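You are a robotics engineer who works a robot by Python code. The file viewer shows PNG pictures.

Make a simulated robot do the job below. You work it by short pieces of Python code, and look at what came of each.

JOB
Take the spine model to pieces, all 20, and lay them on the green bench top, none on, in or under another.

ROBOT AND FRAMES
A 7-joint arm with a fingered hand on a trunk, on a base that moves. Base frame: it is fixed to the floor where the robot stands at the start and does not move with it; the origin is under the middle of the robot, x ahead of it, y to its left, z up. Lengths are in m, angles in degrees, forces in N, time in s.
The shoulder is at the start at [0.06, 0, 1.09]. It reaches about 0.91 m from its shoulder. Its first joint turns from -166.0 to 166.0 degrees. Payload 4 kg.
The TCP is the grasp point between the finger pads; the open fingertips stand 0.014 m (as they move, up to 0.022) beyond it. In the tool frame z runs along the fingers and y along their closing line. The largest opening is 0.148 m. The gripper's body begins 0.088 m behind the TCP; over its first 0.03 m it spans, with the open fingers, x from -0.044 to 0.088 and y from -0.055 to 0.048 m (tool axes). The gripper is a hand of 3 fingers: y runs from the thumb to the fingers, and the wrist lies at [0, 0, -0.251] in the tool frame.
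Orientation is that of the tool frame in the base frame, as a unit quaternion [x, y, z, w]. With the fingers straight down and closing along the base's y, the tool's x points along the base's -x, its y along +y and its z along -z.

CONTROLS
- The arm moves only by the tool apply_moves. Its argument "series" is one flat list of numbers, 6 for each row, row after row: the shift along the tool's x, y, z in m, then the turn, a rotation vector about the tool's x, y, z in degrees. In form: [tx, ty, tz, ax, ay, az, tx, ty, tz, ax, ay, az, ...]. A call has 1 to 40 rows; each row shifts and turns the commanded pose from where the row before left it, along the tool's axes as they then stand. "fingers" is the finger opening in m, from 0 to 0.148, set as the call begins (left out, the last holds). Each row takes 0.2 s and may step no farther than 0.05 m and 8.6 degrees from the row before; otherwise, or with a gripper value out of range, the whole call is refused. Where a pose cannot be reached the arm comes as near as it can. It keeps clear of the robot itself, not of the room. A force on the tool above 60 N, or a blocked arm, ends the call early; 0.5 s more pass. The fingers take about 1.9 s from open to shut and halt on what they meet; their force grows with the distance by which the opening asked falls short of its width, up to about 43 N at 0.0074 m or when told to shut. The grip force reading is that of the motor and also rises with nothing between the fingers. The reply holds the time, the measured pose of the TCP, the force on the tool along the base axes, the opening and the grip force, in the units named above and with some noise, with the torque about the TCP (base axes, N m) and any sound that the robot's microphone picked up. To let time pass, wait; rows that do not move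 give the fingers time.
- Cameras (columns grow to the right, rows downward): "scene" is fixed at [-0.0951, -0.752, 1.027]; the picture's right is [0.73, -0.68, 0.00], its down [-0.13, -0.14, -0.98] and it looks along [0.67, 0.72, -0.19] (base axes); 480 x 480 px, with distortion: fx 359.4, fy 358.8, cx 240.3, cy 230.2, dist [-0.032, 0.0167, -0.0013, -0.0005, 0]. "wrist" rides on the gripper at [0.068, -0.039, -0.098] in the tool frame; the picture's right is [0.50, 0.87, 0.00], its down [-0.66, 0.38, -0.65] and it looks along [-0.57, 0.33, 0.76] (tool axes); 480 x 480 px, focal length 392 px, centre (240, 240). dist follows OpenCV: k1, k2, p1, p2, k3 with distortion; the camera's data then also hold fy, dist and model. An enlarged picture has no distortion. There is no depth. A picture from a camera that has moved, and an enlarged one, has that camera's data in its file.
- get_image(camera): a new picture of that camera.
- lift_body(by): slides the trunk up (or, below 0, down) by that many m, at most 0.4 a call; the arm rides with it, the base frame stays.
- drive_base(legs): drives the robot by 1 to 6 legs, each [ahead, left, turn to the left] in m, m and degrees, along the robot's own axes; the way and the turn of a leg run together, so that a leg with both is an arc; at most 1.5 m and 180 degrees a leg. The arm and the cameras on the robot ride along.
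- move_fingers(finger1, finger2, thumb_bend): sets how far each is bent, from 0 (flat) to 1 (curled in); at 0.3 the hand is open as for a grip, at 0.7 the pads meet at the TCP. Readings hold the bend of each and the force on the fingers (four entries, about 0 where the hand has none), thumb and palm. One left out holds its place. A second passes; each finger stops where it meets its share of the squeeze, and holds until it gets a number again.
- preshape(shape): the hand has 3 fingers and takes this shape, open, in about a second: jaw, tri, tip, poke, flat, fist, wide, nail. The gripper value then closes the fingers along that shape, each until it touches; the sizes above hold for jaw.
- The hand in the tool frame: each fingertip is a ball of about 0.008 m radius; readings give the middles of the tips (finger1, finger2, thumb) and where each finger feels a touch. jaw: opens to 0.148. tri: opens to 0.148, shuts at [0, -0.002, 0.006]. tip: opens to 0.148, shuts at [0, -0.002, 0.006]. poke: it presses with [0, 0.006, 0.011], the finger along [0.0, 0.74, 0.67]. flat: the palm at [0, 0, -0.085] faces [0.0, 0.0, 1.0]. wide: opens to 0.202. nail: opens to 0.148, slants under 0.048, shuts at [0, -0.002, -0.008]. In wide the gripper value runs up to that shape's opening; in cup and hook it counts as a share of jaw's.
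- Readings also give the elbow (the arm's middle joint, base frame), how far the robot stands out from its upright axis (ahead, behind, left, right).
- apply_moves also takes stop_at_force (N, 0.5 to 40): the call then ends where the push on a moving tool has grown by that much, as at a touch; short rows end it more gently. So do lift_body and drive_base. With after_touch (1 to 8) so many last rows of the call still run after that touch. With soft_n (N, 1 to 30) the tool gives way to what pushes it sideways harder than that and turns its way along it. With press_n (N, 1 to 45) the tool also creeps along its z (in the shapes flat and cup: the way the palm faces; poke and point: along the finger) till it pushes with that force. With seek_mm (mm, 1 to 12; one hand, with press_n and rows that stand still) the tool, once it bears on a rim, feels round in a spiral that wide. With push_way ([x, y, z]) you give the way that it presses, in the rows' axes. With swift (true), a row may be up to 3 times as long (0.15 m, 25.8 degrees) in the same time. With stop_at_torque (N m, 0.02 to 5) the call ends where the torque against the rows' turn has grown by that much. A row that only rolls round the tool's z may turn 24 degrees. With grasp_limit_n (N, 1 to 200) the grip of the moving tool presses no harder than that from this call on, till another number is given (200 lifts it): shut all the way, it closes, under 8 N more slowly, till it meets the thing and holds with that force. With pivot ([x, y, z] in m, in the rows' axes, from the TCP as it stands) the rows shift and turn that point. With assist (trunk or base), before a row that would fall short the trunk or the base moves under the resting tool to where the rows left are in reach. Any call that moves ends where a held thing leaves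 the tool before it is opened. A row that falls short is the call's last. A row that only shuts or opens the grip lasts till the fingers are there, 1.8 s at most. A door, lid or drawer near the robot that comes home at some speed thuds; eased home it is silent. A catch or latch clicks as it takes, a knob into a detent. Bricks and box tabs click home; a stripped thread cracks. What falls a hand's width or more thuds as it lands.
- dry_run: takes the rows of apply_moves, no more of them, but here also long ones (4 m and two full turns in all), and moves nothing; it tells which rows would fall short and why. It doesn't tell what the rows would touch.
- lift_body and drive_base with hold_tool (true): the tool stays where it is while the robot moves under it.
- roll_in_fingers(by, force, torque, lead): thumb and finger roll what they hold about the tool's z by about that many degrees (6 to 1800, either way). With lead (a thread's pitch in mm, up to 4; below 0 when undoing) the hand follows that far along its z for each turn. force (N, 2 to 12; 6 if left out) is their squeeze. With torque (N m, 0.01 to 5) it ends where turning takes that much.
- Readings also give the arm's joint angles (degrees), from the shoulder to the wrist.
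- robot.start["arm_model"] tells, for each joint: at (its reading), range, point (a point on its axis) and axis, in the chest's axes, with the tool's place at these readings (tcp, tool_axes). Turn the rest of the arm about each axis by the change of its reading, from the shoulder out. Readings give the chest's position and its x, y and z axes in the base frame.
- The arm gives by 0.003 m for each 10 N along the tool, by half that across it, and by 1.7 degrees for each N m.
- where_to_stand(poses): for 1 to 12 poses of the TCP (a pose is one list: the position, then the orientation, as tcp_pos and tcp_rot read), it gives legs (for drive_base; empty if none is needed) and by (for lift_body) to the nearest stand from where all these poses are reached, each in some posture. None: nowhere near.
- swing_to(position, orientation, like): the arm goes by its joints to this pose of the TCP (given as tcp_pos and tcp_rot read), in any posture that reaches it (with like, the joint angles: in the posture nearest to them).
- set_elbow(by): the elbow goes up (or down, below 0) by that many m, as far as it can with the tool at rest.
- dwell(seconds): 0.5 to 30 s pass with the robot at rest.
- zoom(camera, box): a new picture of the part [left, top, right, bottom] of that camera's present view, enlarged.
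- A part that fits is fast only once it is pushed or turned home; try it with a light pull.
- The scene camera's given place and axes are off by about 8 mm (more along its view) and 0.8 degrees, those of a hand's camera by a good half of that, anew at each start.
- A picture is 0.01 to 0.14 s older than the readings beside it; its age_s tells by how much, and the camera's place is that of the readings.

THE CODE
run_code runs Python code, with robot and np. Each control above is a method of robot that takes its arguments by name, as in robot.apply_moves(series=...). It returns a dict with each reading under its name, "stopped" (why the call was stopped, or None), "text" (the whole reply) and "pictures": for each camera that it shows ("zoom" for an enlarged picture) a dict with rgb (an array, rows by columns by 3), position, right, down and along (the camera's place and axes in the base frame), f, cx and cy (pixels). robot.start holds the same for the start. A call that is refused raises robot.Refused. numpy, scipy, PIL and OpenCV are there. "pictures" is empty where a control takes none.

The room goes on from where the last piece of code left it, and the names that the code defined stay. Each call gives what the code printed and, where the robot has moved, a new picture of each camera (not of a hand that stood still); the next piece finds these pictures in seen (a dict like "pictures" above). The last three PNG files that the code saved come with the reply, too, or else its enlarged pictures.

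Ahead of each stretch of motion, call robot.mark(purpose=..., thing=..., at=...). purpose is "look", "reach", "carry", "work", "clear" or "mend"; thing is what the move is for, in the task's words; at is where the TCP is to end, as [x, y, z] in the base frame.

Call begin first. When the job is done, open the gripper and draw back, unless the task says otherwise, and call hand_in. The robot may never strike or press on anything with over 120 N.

Request:
begin()

```text
The code runs in /workdir/runs/start0.
time_s: 0.0
tcp_pos: [0.38, 0.1093, 1.2995]
tcp_rot: [0.0, 1.0, 0.001, 0.001]
wrist_force: [-0.6, 0.2, -0.3]
wrist_torque: [0.0, 0.01, 0.02]
gripper_width: 0.1481
grasp_force: 0.0
shape: jaw
bend: [0.3, 0.3, 0.3]
finger forces: [0.0, 0.1, 0.1, 0.1, 0.1, 0.0]
fingertips: [[0.0708, 0.0411, 0.0063], [-0.071, 0.0414, 0.0063], [-0.0004, -0.0815, 0.0064]]
joint angles: [-18.6, 0.1, 0.3, 74.1, 0.0, 105.7, -71.1]
elbow: [0.0969, 0.0123, 1.4265]
trunk travel left (down, up): [-0.525, 0.065]
robot x, y, heading: [0.0023, 0.0036, -0.1]
stands out: [0.463, 0.285, 0.334, 0.261]
chest position: [0.0006, 0.0, 1.0897]
chest axes: [[1.0, 0.0, 0.0], [0.0, 1.0, -0.0001], [0.0, 0.0001, 1.0]]
at 0 s; pictures: scene, wrist
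```

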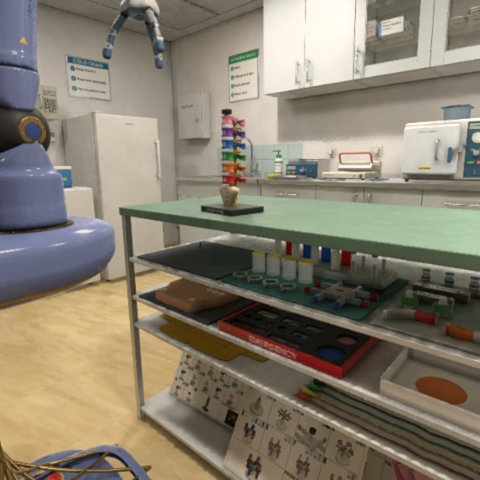

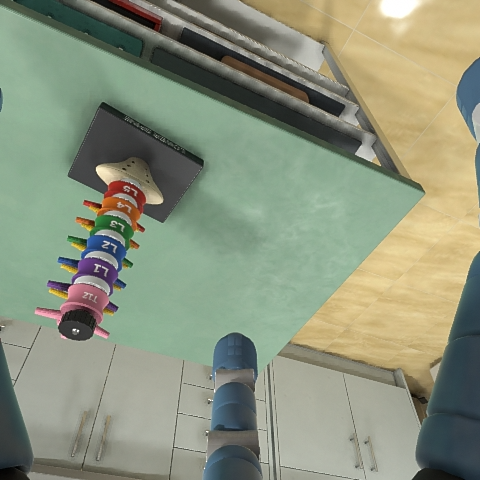

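```python
import json
print({k:(v if k!='pictures' else None) for k,v in robot.start.items() if k not in('text',)})
for c,p in robot.start['pictures'].items():
    print(c,{k:v for k,v in p.items() if k!='rgb'})
from PIL import Image
def save(p,name):
    Image.fromarray(p['rgb']).save(name)
z1=robot.zoom(camera='scene',box=[170,95,295,220]);save(z1['pictures']['zoom'],'z1.png')
z2=robot.zoom(camera='wrist',box=[20,150,220,350]);save(z2['pictures']['zoom'],'z2.png')
z3=robot.zoom(camera='wrist',box=[60,90,220,250]);save(z3['pictures']['zoom'],'z3.png')
print(z1['text'], {k:v for k,v in z1['pictures']['zoom'].items() if k!='rgb'})
```

```text
{'stopped': None, 'time_s': 0.0, 'tcp_pos': [0.38, 0.1093, 1.2995], 'tcp_rot': [0.0, 1.0, 0.001, 0.001], 'wrist_force': [-0.6, 0.2, -0.3], 'wrist_torque': [0.0, 0.01, 0.02], 'gripper_width': 0.1481, 'grasp_force': 0.0, 'shape': 'jaw', 'bend': [0.3, 0.3, 0.3], 'finger forces': [0.0, 0.1, 0.1, 0.1, 0.1, 0.0], 'fingertips': [[0.0708, 0.0411, 0.0063], [-0.071, 0.0414, 0.0063], [-0.0004, -0.0815, 0.0064]], 'joint angles': [-18.6, 0.1, 0.3, 74.1, 0.0, 105.7, -71.1], 'elbow': [0.0969, 0.0123, 1.4265], 'trunk travel left (down, up)': [-0.525, 0.065], 'robot x, y, heading': [0.0023, 0.0036, -0.1], 'stands out': [0.463, 0.285, 0.334, 0.261], 'chest position': [0.0006, 0.0, 1.0897], 'chest axes': [[1.0, 0.0, 0.0], [0.0, 1.0, -0.0001], [0.0, 0.0001, 1.0]], 'pictures': None, 'arm_model': {'at': [-18.65, 0.12, 0.27, 74.12, 0.0, 105.75, -71.08], 'range': [[-164.0, 164.0], [-84.0, 118.0], [-147.0, 147.0], [2.0, 147.0], [-164.0, 164.0], [-115.0, 115.0], [-172.0, 172.0]], 'point': [[0.06, -0.0001, -0.1617], [0.06, -0.0001, 0.0002], [0.0602, 0.0, 0.1012], [0.0952, 0.0119, 0.3367], [0.1801, 0.041, 0.4], [0.3803, 0.1096, 0.4597], [0.3803, 0.1096, 0.3897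]], 'axis': [[0.0, 0.0001, -1.0], [-0.3198, 0.9475, 0.0001], [0.002, 0.0006, 1.0], [-0.3242, 0.946, 0.0001], [0.9105, 0.312, 0.2716], [-0.3242, 0.946, 0.0001], [0.0001, 0.0001, -1.0]], 'slides': [False, False, False, False, False, False, False], 'tcp': [0.3803, 0.1096, 0.209], 'tool_axes': [[-1.0, 0.0, -0.0001], [0.0, 1.0, 0.0001], [0.0001, 0.0001, -1.0]]}}
scene {'position': array([-0.0951, -0.752 ,  1.027 ]), 'right': array([ 0.7292, -0.6843,  0.    ]), 'down': array([-0.1296, -0.1381, -0.9819]), 'along': array([ 0.6719,  0.716 , -0.1894]), 'f': 359.4, 'cx': 240.3, 'cy': 230.2, 'fy': 358.8, 'dist': array([-0.032 ,  0.0167, -0.0013, -0.0005,  0.    ]), 'model': 'radial', 'age_s': 0.057}
wrist {'position': array([0.312 , 0.0695, 1.3957]), 'right': array([-4.994e-01,  8.663e-01,  2.000e-04]), 'down': array([0.6546, 0.3772, 0.6551]), 'along': array([ 0.5675,  0.3273, -0.7555]), 'f': 392.0, 'cx': 240.0, 'cy': 240.0, 'age_s': 0.028}
3.82 times; it has an f, cx and cy of its own {'position': array([-0.0951, -0.752 ,  1.027 ]), 'right': array([ 0.7292, -0.6843,  0.    ]), 'down': array([-0.1296, -0.1381, -0.9819]), 'along': array([ 0.6719,  0.716 , -0.1894]), 'f': 1372.6, 'cx': 269.6, 'cy': 518.9, 'age_s': 0.057}
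at 0 s; pictures: z1.png, z2.png, z3.png
```

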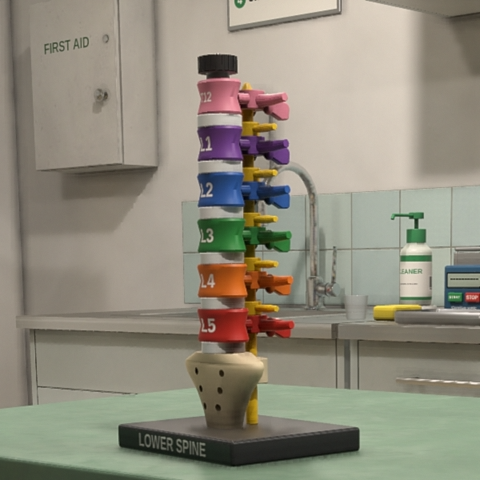

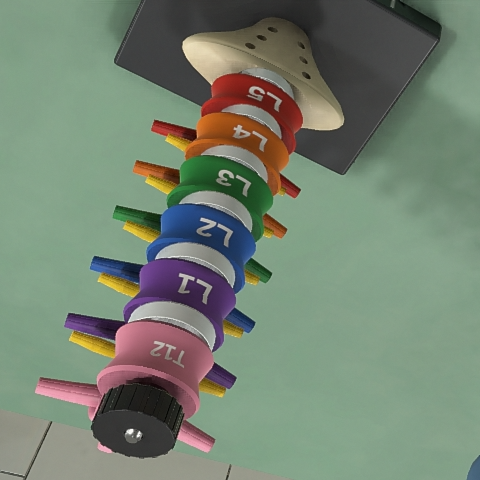

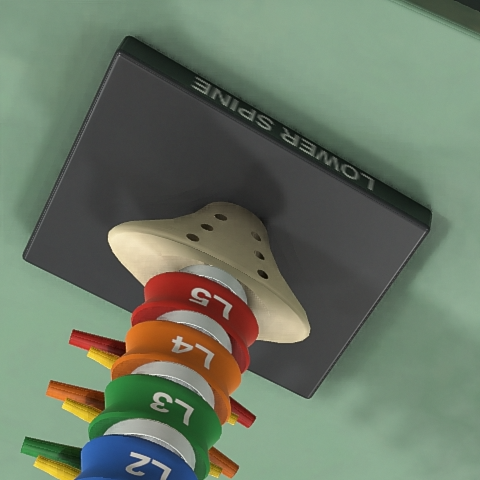

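```python
def sv(r,name,scale=2):
    p=r['pictures']['zoom'] if 'pictures' in r else r
    im=Image.fromarray(p['rgb']); im=im.resize((im.width*scale,im.height*scale),Image.BICUBIC); im.save(name); return p
za=sv(robot.zoom(camera='scene',box=[205,105,260,160]),'z1.png')
zb=sv(robot.zoom(camera='scene',box=[205,155,260,210]),'z2.png')
zc=sv(robot.zoom(camera='wrist',box=[30,260,120,350]),'z3.png')
for p in (za,zb,zc): print({k:v for k,v in p.items() if k!='rgb'})
```

```text
{'position': array([-0.0951, -0.752 ,  1.027 ]), 'right': array([ 0.7292, -0.6843,  0.    ]), 'down': array([-0.1296, -0.1381, -0.9819]), 'along': array([ 0.6719,  0.716 , -0.1894]), 'f': 3113.4, 'cx': 307.7, 'cy': 1089.4, 'age_s': 0.057}
{'position': array([-0.0951, -0.752 ,  1.027 ]), 'right': array([ 0.7292, -0.6843,  0.    ]), 'down': array([-0.1296, -0.1381, -0.9819]), 'along': array([ 0.6719,  0.716 , -0.1894]), 'f': 3128.0, 'cx': 307.6, 'cy': 656.4, 'age_s': 0.057}
{'position': array([0.312 , 0.0695, 1.3957]), 'right': array([-4.994e-01,  8.663e-01,  2.000e-04]), 'down': array([0.6546, 0.3772, 0.6551]), 'along': array([ 0.5675,  0.3273, -0.7555]), 'f': 2090.9, 'cx': 1120.0, 'cy': -106.7, 'age_s': 0.028}
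at 0 s; pictures: z1.png, z2.png, z3.png
```

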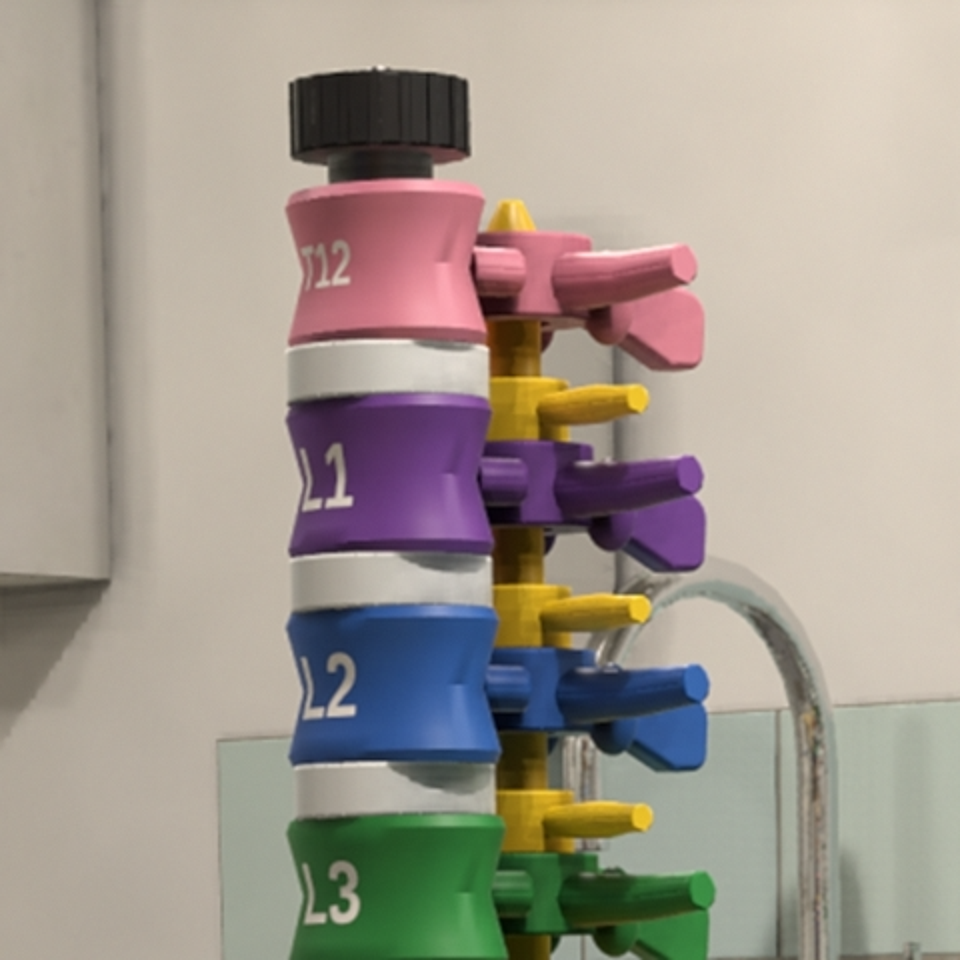

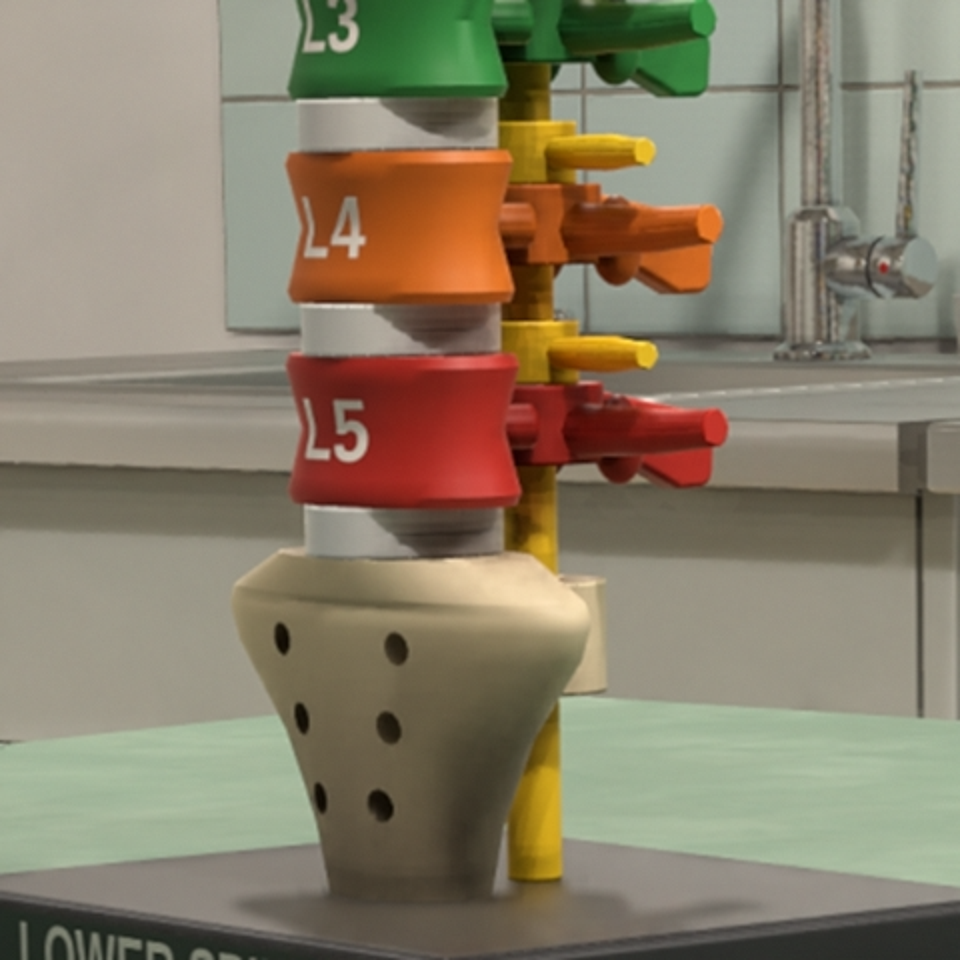

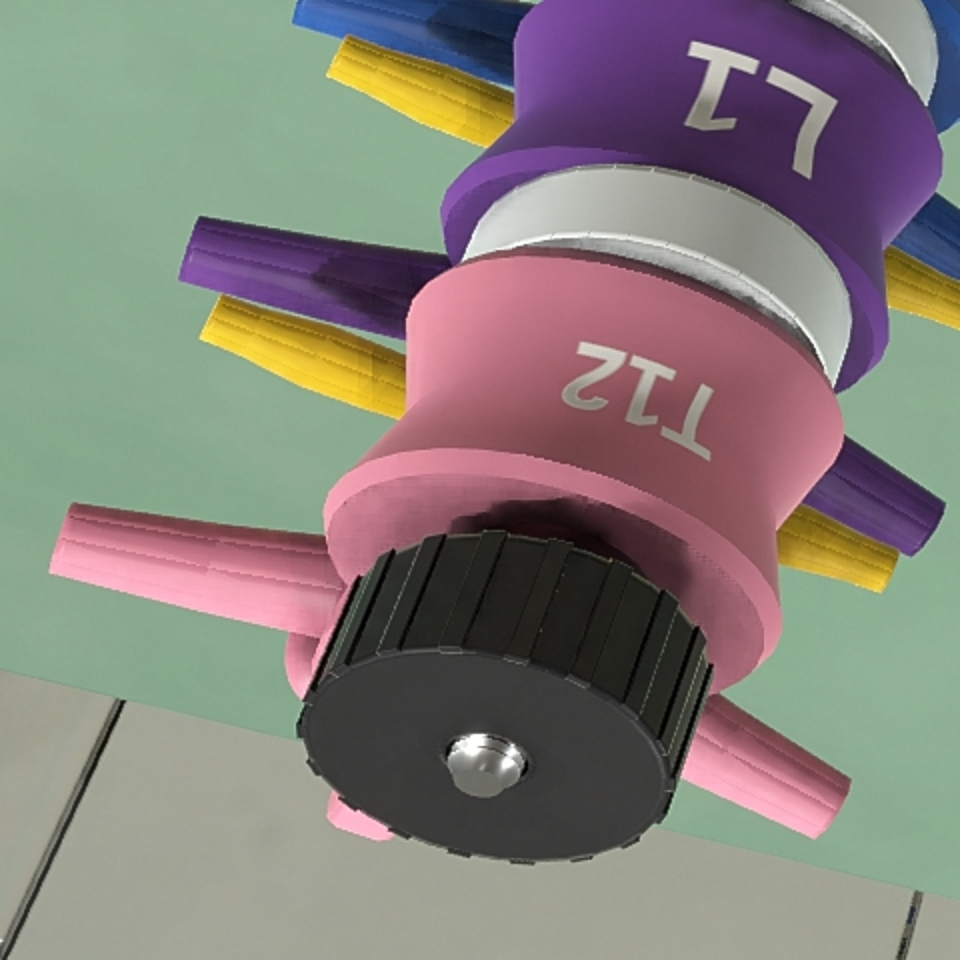

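```python
from scipy.spatial.transform import Rotation as R
import cv2
def ray(p,u,v):
    if 'dist' in p and p.get('dist') is not None:
        K=np.array([[p['f'],0,p['cx']],[0,p.get('fy',p['f']),p['cy']],[0,0,1.]])
        x,y=cv2.undistortPoints(np.array([[[u,v]]],float),K,np.array(p['dist'])).ravel()
    else:
        x=(u-p['cx'])/p['f'];y=(v-p['cy'])/p['f']
    d=np.array(p['along'])+x*np.array(p['right'])+y*np.array(p['down'])
    return np.array(p['position'],float),d/np.linalg.norm(d)
def tri(*rs):
    A=np.zeros((3,3));b=np.zeros(3)
    for o,d in rs:
        M=np.eye(3)-np.outer(d,d);A+=M;b+=M@o
    x=np.linalg.solve(A,b)
    return x,[float(np.linalg.norm(np.cross(x-o,d))) for o,d in rs]
def onz(p,u,v,z):
    o,d=ray(p,u,v);return o+d*(z-o[2])/d[2]
def proj(p,X):
    X=np.array(X)-p['position'];z=X@p['along']
    return np.array([p['cx']+p['f']*(X@p['right'])/z,p['cy']+p.get('fy',p['f'])*(X@p['down'])/z])
np.set_printoptions(precision=4,suppress=True)
print('rod top',tri(ray(zc,242,386),ray(za,190.5,34)))
print('T12 right tip',tri(ray(zc,30,270),ray(za,342,131)))
print('L1 right tip',tri(ray(zc,95,124),ray(za,344,237)))
print('n1 tip',tri(ray(zc,105,159),ray(za,319,199.5)))
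Z1=z1['pictures']['zoom'];Z3=z3['pictures']['zoom'];Z2=z2['pictures']['zoom']
print('base front right top',tri(ray(Z3,119,51),ray(Z1,234,444)))
print('base front left top',tri(ray(Z3,430,229),ray(Z1,119,424)))
print('base rear right top',tri(ray(Z3,23,258),ray(Z1,359,429)))
W0=robot.start['pictures']['wrist'];S0=robot.start['pictures']['scene']
print('table corner',tri(ray(W0,425,192),ray(S0,120,207.5)))
```

```text
rod top (array([0.6409, 0.0891, 1.1815]), [0.0018941460373134494, 0.001894146037313586])
T12 right tip (array([0.6747, 0.049 , 1.1491]), [0.0021125681461768497, 0.002112568146176719])
L1 right tip (array([0.6745, 0.0477, 1.1136]), [0.0019696830725318237, 0.0019696830725316286])
n1 tip (array([0.6673, 0.0526, 1.1261]), [0.00207032309588635, 0.00207032309588638])
base front right top (array([0.5848, 0.0118, 0.887 ]), [0.00013992787040058557, 0.00013992787040052618])
base front left top (array([0.5969, 0.1709, 0.8868]), [0.0004646525203124326, 0.0004646525203123401])
base rear right top (array([0.7117, 0.002 , 0.8885]), [0.0002428252018287594, 0.00024282520182889502])
table corner (array([0.4768, 0.5107, 0.8591]), [0.003671020157370548, 0.003671020157370446])
at 0 s; pictures: none, as the robot has not moved
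```

```python
for uv in [(425,192),(200,92),(20,8),(275,362),(350,277),(100,335),(180,355)]:
    print(uv,onz(W0,*uv,0.872))
for uv in [(120,207.5),(300,229),(479,252),(290,195),(479,211)]:
    print('s',uv,onz(S0,*uv,0.872))
zh=sv(robot.zoom(camera='scene',box=[90,0,180,90]),'z1.png')
zbase=sv(robot.zoom(camera='scene',box=[0,300,180,480]),'z2.png',1)
zt=sv(robot.zoom(camera='scene',box=[100,100,480,480]),'z3.png')
for z in (0.15,0.25,0.35): print(z,onz(S0,150,470,z),onz(S0,125,450,z))
for t in robot.start['fingertips']:
    X=np.array(robot.start['tcp_pos'])+R.from_quat(robot.start['tcp_rot']).apply(t); print(X,proj(zh,X)*2)
```

```text
(425, 192) [0.4697 0.5019 0.872 ]
(200, 92) [0.5059 0.1199 0.872 ]
(20, 8) [ 0.5229 -0.1055  0.872 ]
(275, 362) [1.0019 0.5651 0.872 ]
(350, 277) [0.6813 0.527  0.872 ]
(100, 335) [1.1057 0.1654 0.872 ]
(180, 355) [1.0891 0.3534 0.872 ]
s (120, 207.5) [0.4352 0.4107 0.872 ]
s (300, 229) [ 0.5657 -0.2502  0.872 ]
s (479, 252) [ 0.6194 -0.5989  0.872 ]
s (290, 195) [1.2137 0.3057 0.872 ]
s (479, 211) [ 1.2292 -0.4536  0.872 ]
0.15 [0.3134 0.0645 0.15  ] [0.2938 0.1831 0.15  ]
0.25 [ 0.2668 -0.0286  0.25  ] [0.2495 0.0765 0.25  ]
0.35 [ 0.2202 -0.1217  0.35  ] [ 0.2051 -0.0301  0.35  ]
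[0.3092 0.1504 1.2931] [192.3243 535.2487]
[0.451  0.1507 1.2934] [733.0598 650.3839]
[0.3804 0.0278 1.2929] [741.0639 479.6194]
at 0 s; pictures: z1.png, z2.png, z3.png
```

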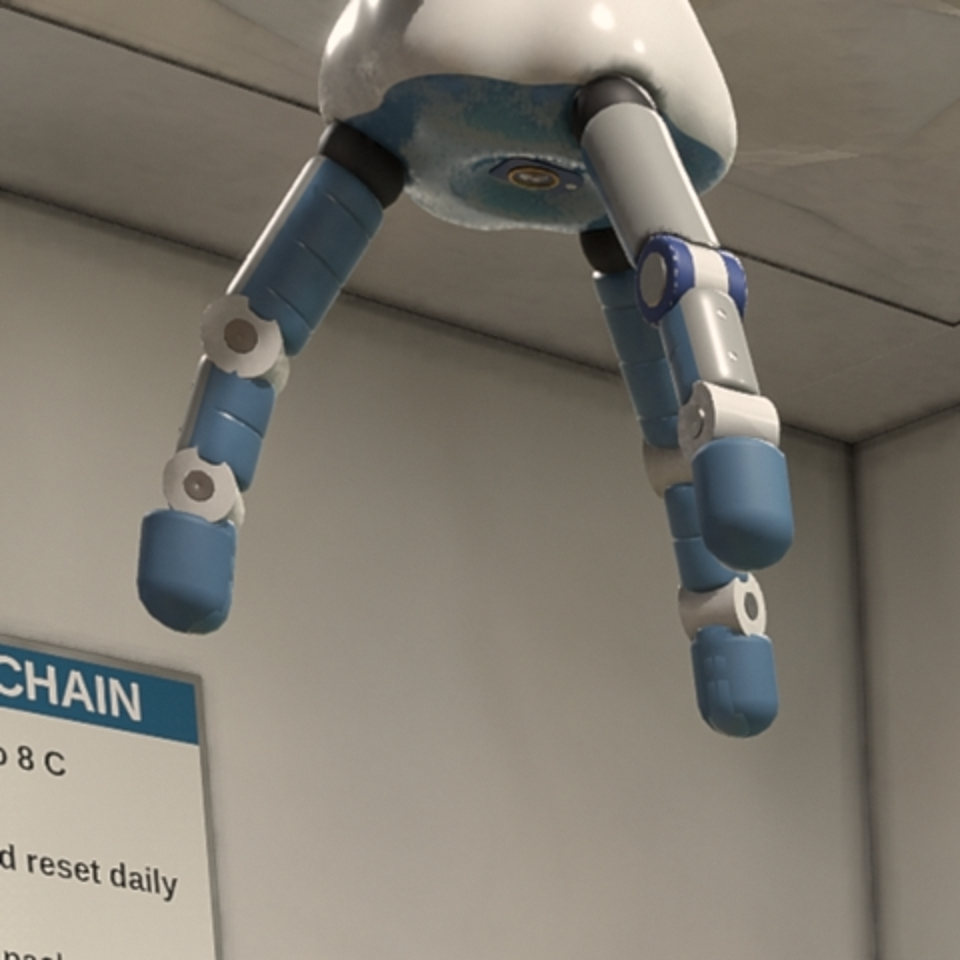

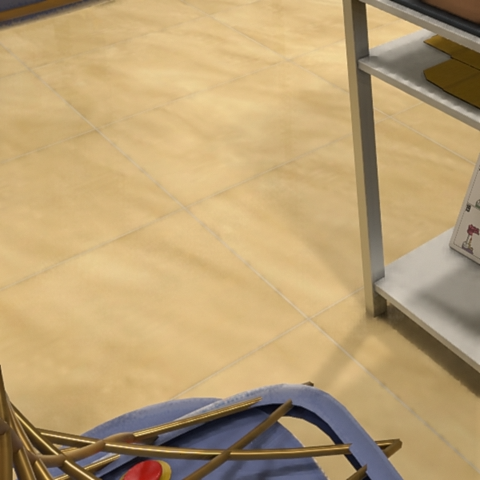

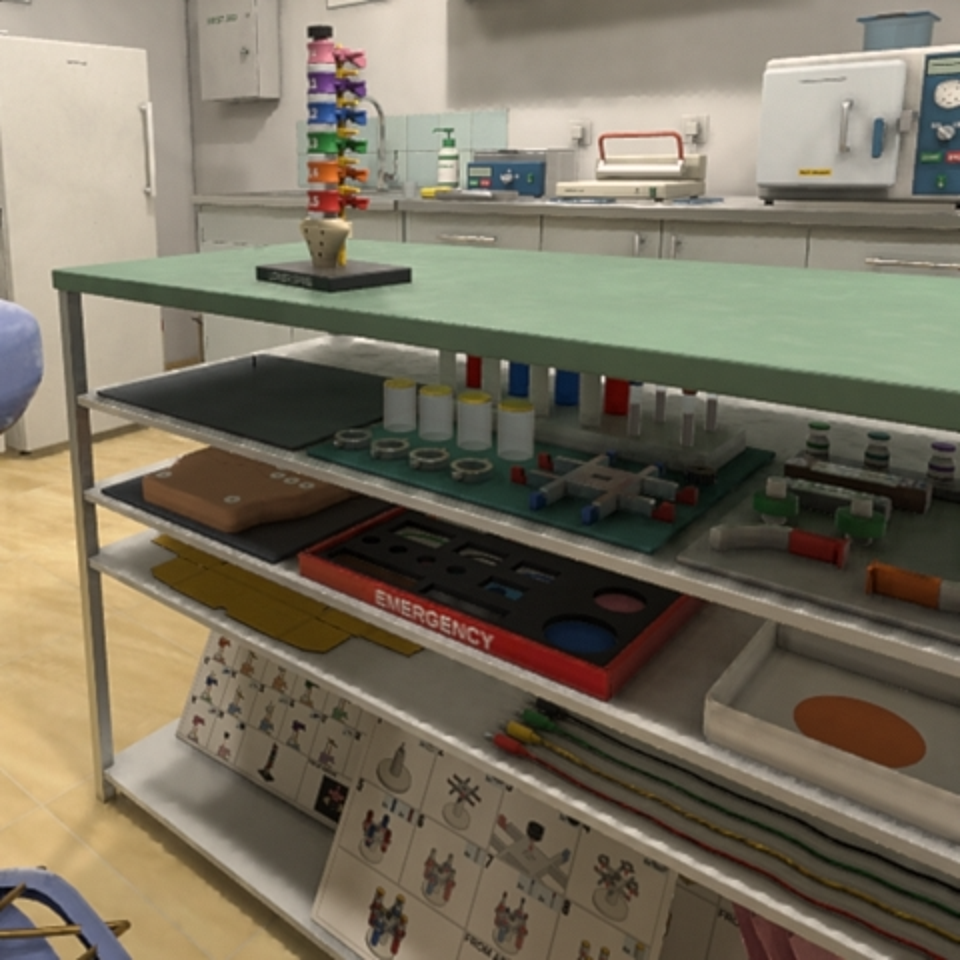

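```python
import pickle
from scipy.spatial.transform import Slerp
LOG=[]
def brief(r,extra=()):
    ks=['stopped','time_s','tcp_pos','tcp_rot','wrist_force','wrist_torque','gripper_width','grasp_force','bend','finger forces','fingertips']
    print({k:r.get(k) for k in ks+list(extra)})
    other=[k for k in r if k not in ks and k not in ('text','pictures','shape','joint angles','elbow','trunk travel left (down, up)','robot x, y, heading','stands out','chest position','chest axes')]
    if other: print({k:r[k] for k in other})
OBS=[]
OBS.append(dict(name='start',r={k:v for k,v in robot.start.items() if k!='pictures'}))
robot.mark(purpose='reach',thing='nut of the spine model',at=[0.49,0.149,1.30])
r=robot.drive_base(legs=[[0.11,0.04,0]])
print(r['text'])
last=r
```

```text
time_s: 1.6
tcp_pos: [0.4948, 0.1521, 1.2982]
tcp_rot: [0.0, 1.0, 0.001, 0.001]
wrist_force: [0.4, 0.8, 0.1]
wrist_torque: [0.0, 0.01, 0.01]
gripper_width: 0.1481
grasp_force: 0.1
shape: jaw
bend: [0.3, 0.3, 0.3]
finger forces: [0.0, 0.1, 0.1, 0.0, 0.0, 0.0]
fingertips: [[0.0708, 0.0411, 0.0063], [-0.071, 0.0414, 0.0063], [-0.0004, -0.0815, 0.0064]]
joint angles: [-18.7, 0.1, 0.3, 74.1, 0.0, 105.7, -71.1]
elbow: [0.2066, 0.0545, 1.4283]
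trunk travel left (down, up): [-0.525, 0.065]
robot x, y, heading: [0.1142, 0.0454, 0.3]
stands out: [0.464, 0.331, 0.334, 0.305]
chest position: [0.1138, 0.0434, 1.0894]
chest axes: [[1.0, 0.0, -0.0004], [0.0, 1.0, -0.0003], [0.0004, 0.0003, 1.0]]
at 2 s; pictures: scene, wrist
```

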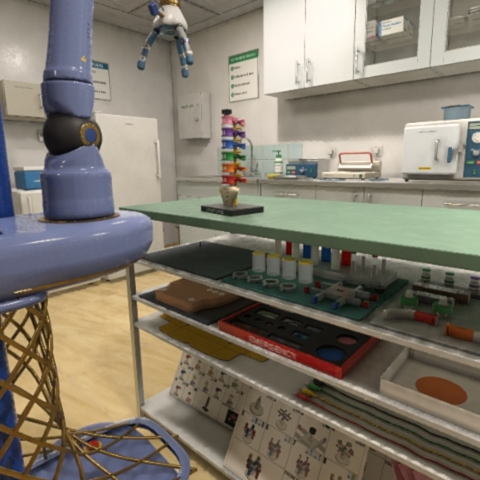

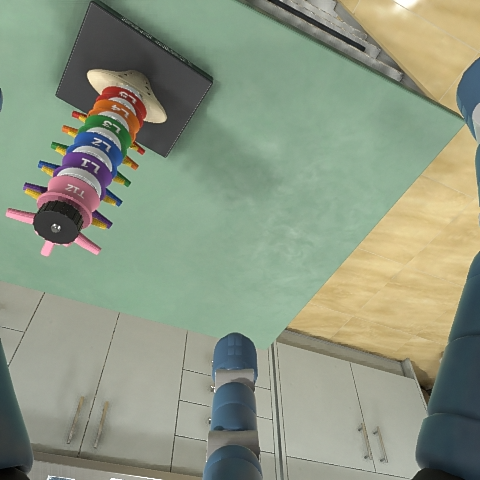

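```python
W1=seen['wrist'];S1=seen['scene']
print({k:v for k,v in W1.items() if k!='rgb'})
r1=last
w1a=sv(robot.zoom(camera='wrist',box=[0,160,110,270]),'z1.png')
w1b=sv(robot.zoom(camera='wrist',box=[45,0,220,175]),'z2.png')
s1h=sv(robot.zoom(camera='scene',box=[120,0,210,90]),'z3.png')
def Rtool(yaw,tilt=0.):
    # tool y toward heading yaw (deg), z down; tilt leans the wrist back against the heading
    c,s=np.cos(np.radians(yaw)),np.sin(np.radians(yaw))
    y=np.array([c,s,0]);z=np.array([0,0,-1.]);x=np.cross(y,z)
    R0=R.from_matrix(np.c_[x,y,z])
    return R0*R.from_rotvec([-np.radians(tilt),0,0])
print(Rtool(-4.4,22).as_matrix())
def rows_from(p0,R0,poses):
    out=[];p=np.array(p0,float);Rr=R0
    for q,Rq in poses:
        out+=list(Rr.inv().apply(np.array(q)-p))+list(np.degrees((Rr.inv()*Rq).as_rotvec()))
        p=np.array(q,float);Rr=Rq
    return [float(v) for v in out]
p0=np.array(last['tcp_pos']);R0=R.from_quat(last['tcp_rot'])
T=[([0.64,0.089,1.24],Rtool(-4.4)),([0.64,0.089,1.17],Rtool(-4.4)),([0.62,0.089,1.22],Rtool(-4.4,22)),([0.62,0.089,0.95],Rtool(-4.4,22)),([0.62,0.089,1.22],Rtool(-4.4,31)),([0.75,-0.25,1.0],Rtool(-4.4,0)),([0.75,-0.25,0.89],Rtool(-4.4,0)),([0.72,0.4,0.89],Rtool(-4.4,0))]
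print(robot.dry_run(series=rows_from(p0,R0,T))['text'])
```

```text
{'position': array([0.4262, 0.112 , 1.396 ]), 'right': array([-0.5014,  0.8653,  0.0001]), 'down': array([0.6546, 0.3793, 0.6539]), 'along': array([ 0.5658,  0.3279, -0.7565]), 'f': 392.0, 'cx': 240.0, 'cy': 240.0, 'age_s': 0.043}
[[ 0.0767  0.9245  0.3735]
 [ 0.9971 -0.0711 -0.0287]
 [ 0.      0.3746 -0.9272]]
would fall short: row 6 (row 6: the arm is stretched; short by 0.005 m and 0.0 degrees; another posture of the arm reaches the last pose; with assist the robot looks for a place from which the rows are in reach)
fingertips at the last pose, as now bent (base frame): [[0.765, 0.467, 0.883], [0.754, 0.325, 0.884], [0.637, 0.406, 0.884]]
at 2 s; pictures: scene, wrist, z1.png, z2.png, z3.png
```

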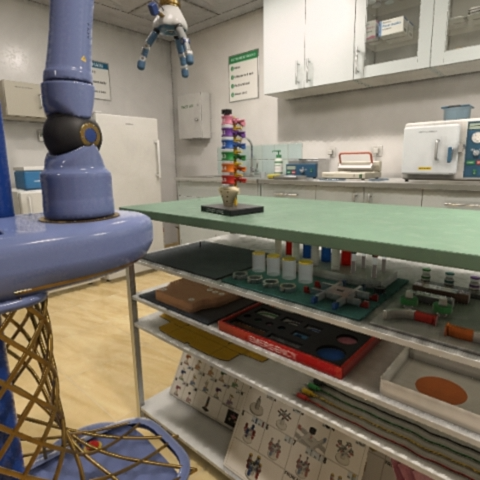

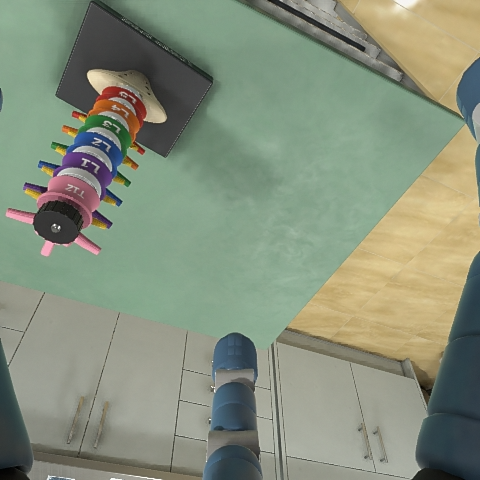

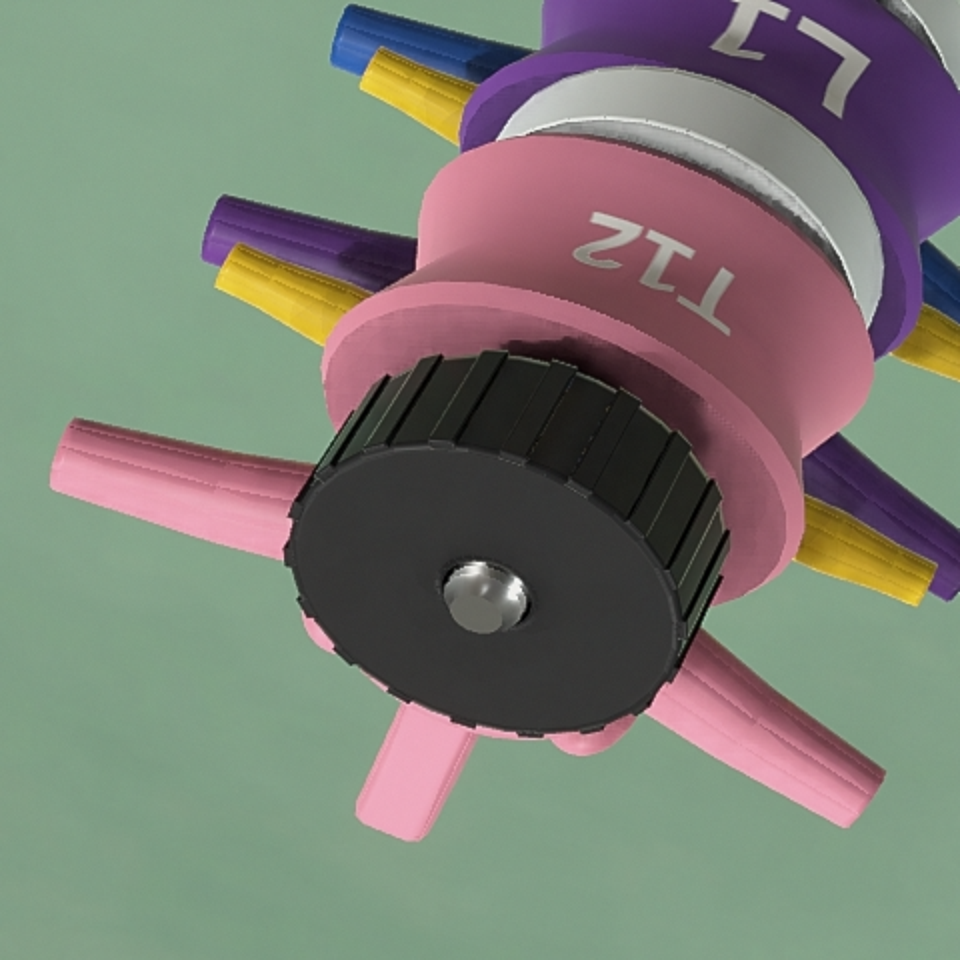

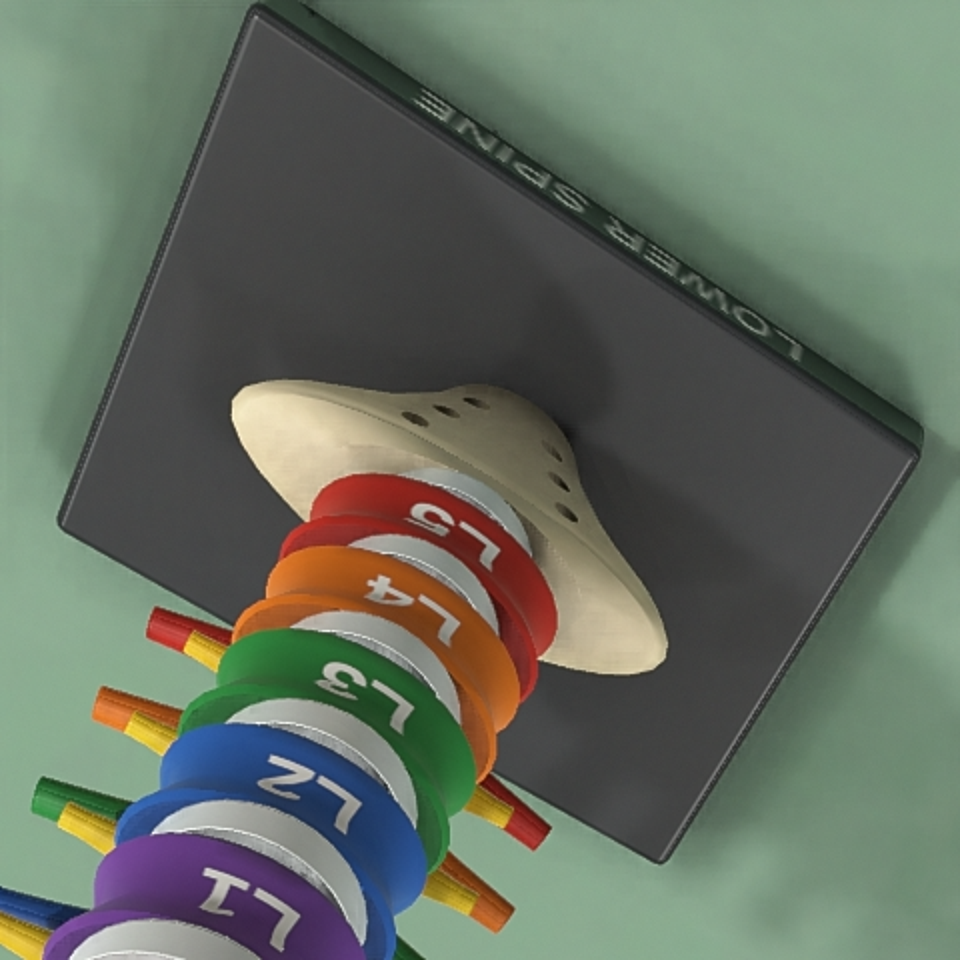

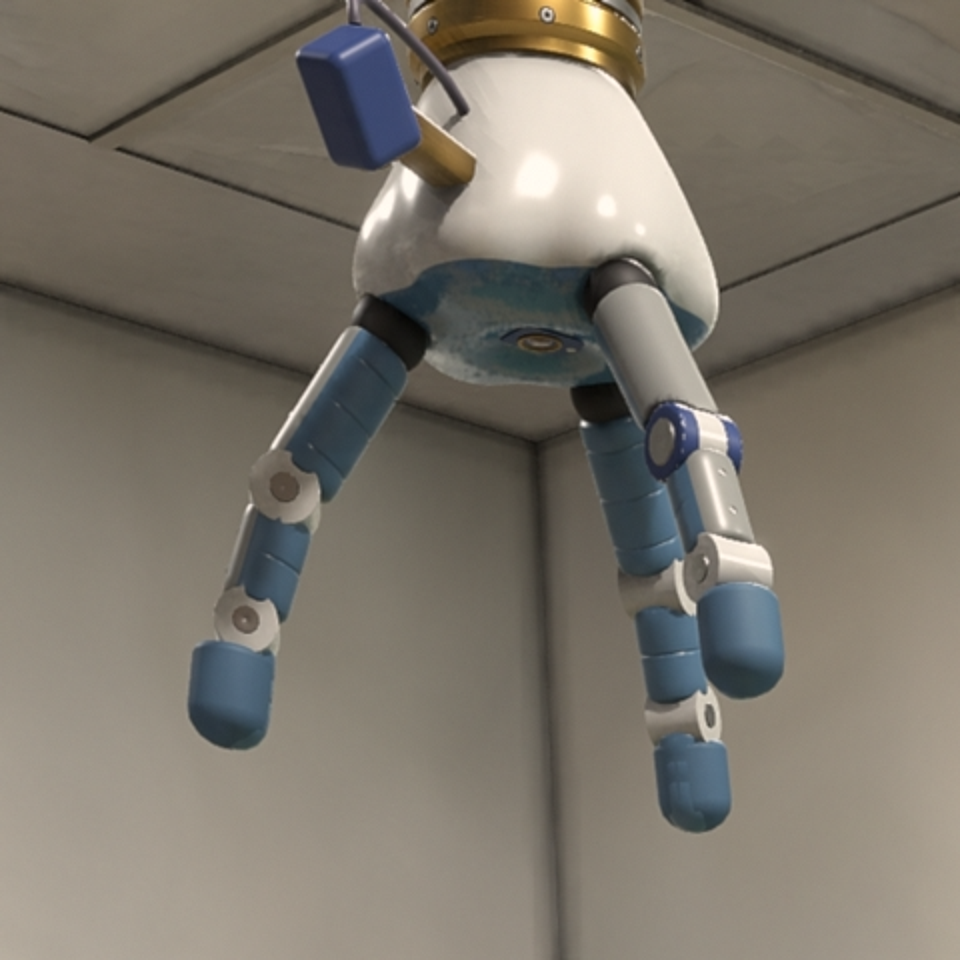

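```python
print('rod top ww',tri(ray(zc,241,389),ray(w1a,241,307.5)))
print('rod top all',tri(ray(zc,241,389),ray(w1a,241,307.5),ray(za,190.5,33.5)))
print('T12 R',tri(ray(zc,30,270),ray(w1a,30,228)))
print('T12 L',tri(ray(zc,416,404),ray(w1a,433,399)))
print('FR',tri(ray(Z3,119,51),ray(w1b,126,7)))
print('FL',tri(ray(Z3,430,229),ray(w1b,459,228)))
print('RR',tri(ray(Z3,23,258),ray(w1b,29,262)))
print('RL',tri(ray(Z3,311,398),ray(w1b,331,431)))

CMD={'p':np.array(last['tcp_pos']),'R':R.from_quat(last['tcp_rot'])}
def plan(way,vmax=0.04,wmax=7.0,blend=0.0,ease=True,p0=None,R0=None):
    """way: list of (p,R). returns poses, one a row, on a path with rounded corners"""
    P=[CMD['p'] if p0 is None else np.array(p0)]+[np.array(w[0],float) for w in way]
    Q=[CMD['R'] if R0 is None else R0]+[w[1] for w in way]
    pts=[];rv=[]
    for i in range(len(P)-1):
        n=max(2,int(np.linalg.norm(P[i+1]-P[i])/0.001),int(np.degrees((Q[i].inv()*Q[i+1]).magnitude())/0.25))
        sl=Slerp([0,1],R.concatenate([Q[i],Q[i+1]]))
        t=np.arange(n)/n
        pts+=list(P[i]+np.outer(t,P[i+1]-P[i]));rv+=list((Q[0].inv()*sl(t)).as_rotvec())
    pts.append(P[-1]);rv.append((Q[0].inv()*Q[-1]).as_rotvec())
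    A=np.c_[np.array(pts),np.array(rv)]
    k=int(blend/0.001)
    if k>0:
        B=A.copy()
        for i in range(len(A)):
            h=min(k,i,len(A)-1-i);B[i]=A[i-h:i+h+1].mean(0)
        A=B
    d=np.maximum(np.linalg.norm(np.diff(A[:,:3],axis=0),axis=1)/vmax,np.degrees(np.linalg.norm(np.diff(A[:,3:],axis=0),axis=1))/wmax)
    s=np.r_[0,np.cumsum(d+1e-9)];L=s[-1]
    if ease and L>1.2:
        n=int(np.ceil(L+1.0));w=np.ones(n);w[0]=w[-1]=0.5
    else:
        n=max(1,int(np.ceil(L)));w=np.ones(n)
    ss=np.cumsum(w)/w.sum()*L
    out=[]
    for x in ss:
        a=np.array([np.interp(x,s,A[:,j]) for j in range(6)])
        out.append((a[:3],Q[0]*R.from_rotvec(a[3:])))
    return out
def run(poses,still=0,show=True,**kw):
    global last
    poses=list(poses)
    end=poses[-1] if poses else (CMD['p'],CMD['R'])
    poses+= [end]*still
    assert len(poses)<=40,len(poses)
    r=robot.apply_moves(series=rows_from(CMD['p'],CMD['R'],poses),**kw)
    last=r
    if r['stopped'] or kw.get('press_n') or kw.get('soft_n'):
        CMD['p']=np.array(r['tcp_pos']);CMD['R']=R.from_quat(r['tcp_rot'])
    else:
        CMD['p']=np.array(end[0],float);CMD['R']=end[1]
    LOG.append(({k:v for k,v in r.items() if k!='pictures'},np.array(end[0]),end[1].as_quat()))
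    if show:
        brief(r)
        print('   err mm',np.round((np.array(r['tcp_pos'])-end[0])*1000,1),'deg',np.round(np.degrees((R.from_quat(r['tcp_rot'])*end[1].inv()).as_rotvec()),2))
    return r
robot.mark(purpose='reach',thing='nut of the spine model',at=[0.641,0.089,1.225])
r=robot.preshape(shape='tip');brief(r)
r=run(plan([([0.641,0.089,1.228],Rtool(-4.4))],wmax=8),fingers=0.06)
print(r['joint angles'])
```

```text
rod top ww (array([0.6424, 0.0878, 1.1833]), [0.0003820499321521762, 0.00038204993215200454])
rod top all (array([0.6417, 0.0886, 1.1823]), [0.0011368681658709945, 0.0018359553082935322, 0.0029532823185279464])
T12 R (array([0.6747, 0.0475, 1.1516]), [0.0005211974324044231, 0.0005211974324046177])
T12 L (array([0.6799, 0.1217, 1.1512]), [0.00033312567558077067, 0.0003331256755808837])
FR (array([0.5843, 0.0112, 0.8887]), [0.0008991917108622725, 0.0008991917108622569])
FL (array([0.594 , 0.1696, 0.8916]), [0.0006109975972939461, 0.0006109975972939274])
RR (array([0.7083, 0.0021, 0.8935]), [0.00042963768831689525, 0.0004296376883169941])
RL (array([0.7192, 0.1597, 0.8936]), [0.0007582819272268379, 0.0007582819272268987])
{'stopped': None, 'time_s': 2.5, 'tcp_pos': [0.4928, 0.1518, 1.2986], 'tcp_rot': [0.0, 1.0, 0.001, 0.001], 'wrist_force': [-0.8, 0.9, -0.3], 'wrist_torque': [0.0, -0.05, -0.02], 'gripper_width': 0.1481, 'grasp_force': 0.0, 'bend': [0.3, 0.3, 0.3], 'finger forces': [0.0, 0.1, 0.0, 0.1, 0.1, 0.0], 'fingertips': [[0.0708, 0.0411, 0.0063], [-0.071, 0.0414, 0.0063], [-0.0004, -0.0815, 0.0064]]}
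{'stopped': None, 'time_s': 5.6, 'tcp_pos': [0.6389, 0.0889, 1.2269], 'tcp_rot': [0.734, 0.679, -0.003, 0.001], 'wrist_force': [-0.2, -0.4, 0.4], 'wrist_torque': [0.02, -0.02, 0.0], 'gripper_width': 0.0601, 'grasp_force': 0.1, 'bend': [0.54, 0.54, 0.54], 'finger forces': [0.0, 0.1, 0.1, 0.0, 0.1, 0.0], 'fingertips': [[0.0333, 0.0193, 0.006], [-0.0327, 0.0191, 0.0061], [-0.0003, -0.0379, 0.0057]]}
{"joints allow a turn about the tool's z of": [180.0, -190.0]}
   err mm [-2.1 -0.1 -1.1] deg [-0.32  0.17 -0.06]
[-13.2, 21.5, -11.8, 59.8, 4.1, 99.4, 7.3]
at 6 s; pictures: scene, wrist
```

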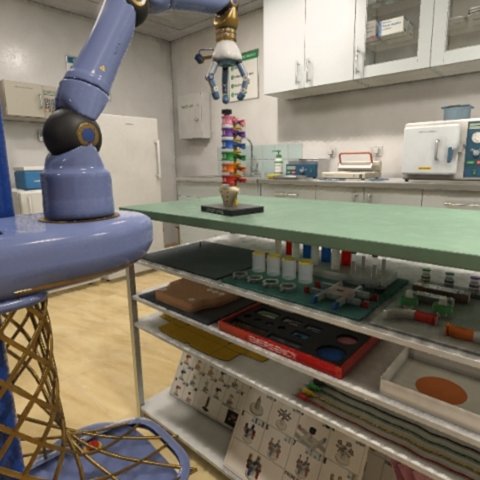

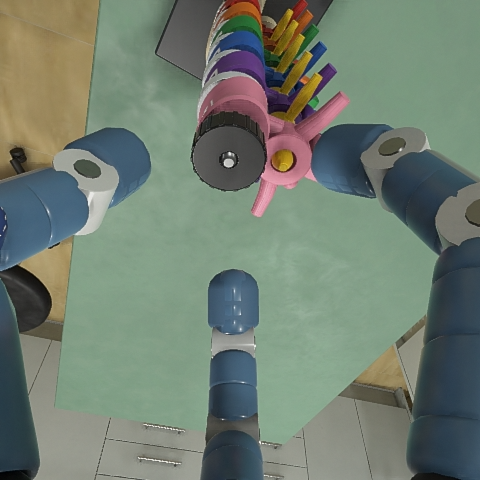

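```python
W2=seen['wrist'];r2=last
print({k:v for k,v in W2.items() if k!='rgb'})
rr=robot.zoom(camera='wrist',box=[180,70,360,250]);print(rr.keys());w2a=sv(rr,'z1.png')
w2b=sv(robot.zoom(camera='wrist',box=[140,0,340,200]),'z2.png')
s2h=sv(robot.zoom(camera='scene',box=[185,55,275,145]),'z3.png')
for p in (w2a,w2b): print({k:v for k,v in p.items() if k!='rgb'})
for i in range(4):
    g=robot.get_image(camera='wrist');p=g['pictures']['wrist'];print(p['position'],p['along'],p['right'],g.get('tcp_pos'),g.get('time_s'))
```

```text
{'position': array([0.6046, 0.1582, 1.3241]), 'right': array([ 0.9018,  0.4319, -0.0065]), 'down': array([ 0.3301, -0.6793,  0.6555]), 'along': array([ 0.2786, -0.5933, -0.7552]), 'f': 392.0, 'cx': 240.0, 'cy': 240.0, 'age_s': 0.047}
dict_keys(['stopped', 'text', '2.67 times; it has an f, cx and cy of its own', 'pictures'])
{'position': array([0.6046, 0.1582, 1.3241]), 'right': array([ 0.9018,  0.4319, -0.0065]), 'down': array([ 0.3301, -0.6793,  0.6555]), 'along': array([ 0.2786, -0.5933, -0.7552]), 'f': 1045.5, 'cx': 160.0, 'cy': 453.3, 'age_s': 0.047}
{'position': array([0.6046, 0.1582, 1.3241]), 'right': array([ 0.9018,  0.4319, -0.0065]), 'down': array([ 0.3301, -0.6793,  0.6555]), 'along': array([ 0.2786, -0.5933, -0.7552]), 'f': 940.9, 'cx': 240.0, 'cy': 576.0, 'age_s': 0.047}
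[0.6046 0.1582 1.3241] [ 0.2786 -0.5933 -0.7552] [ 0.9018  0.4319 -0.0065] None None
[0.6046 0.1582 1.3241] [ 0.2786 -0.5933 -0.7552] [ 0.9018  0.4319 -0.0065] None None
[0.6046 0.1582 1.3241] [ 0.2786 -0.5933 -0.7552] [ 0.9018  0.4319 -0.0065] None None
[0.6046 0.1582 1.3241] [ 0.2786 -0.5933 -0.7552] [ 0.9018  0.4319 -0.0065] None None
at 6 s; pictures: z1.png, z2.png, z3.png
```

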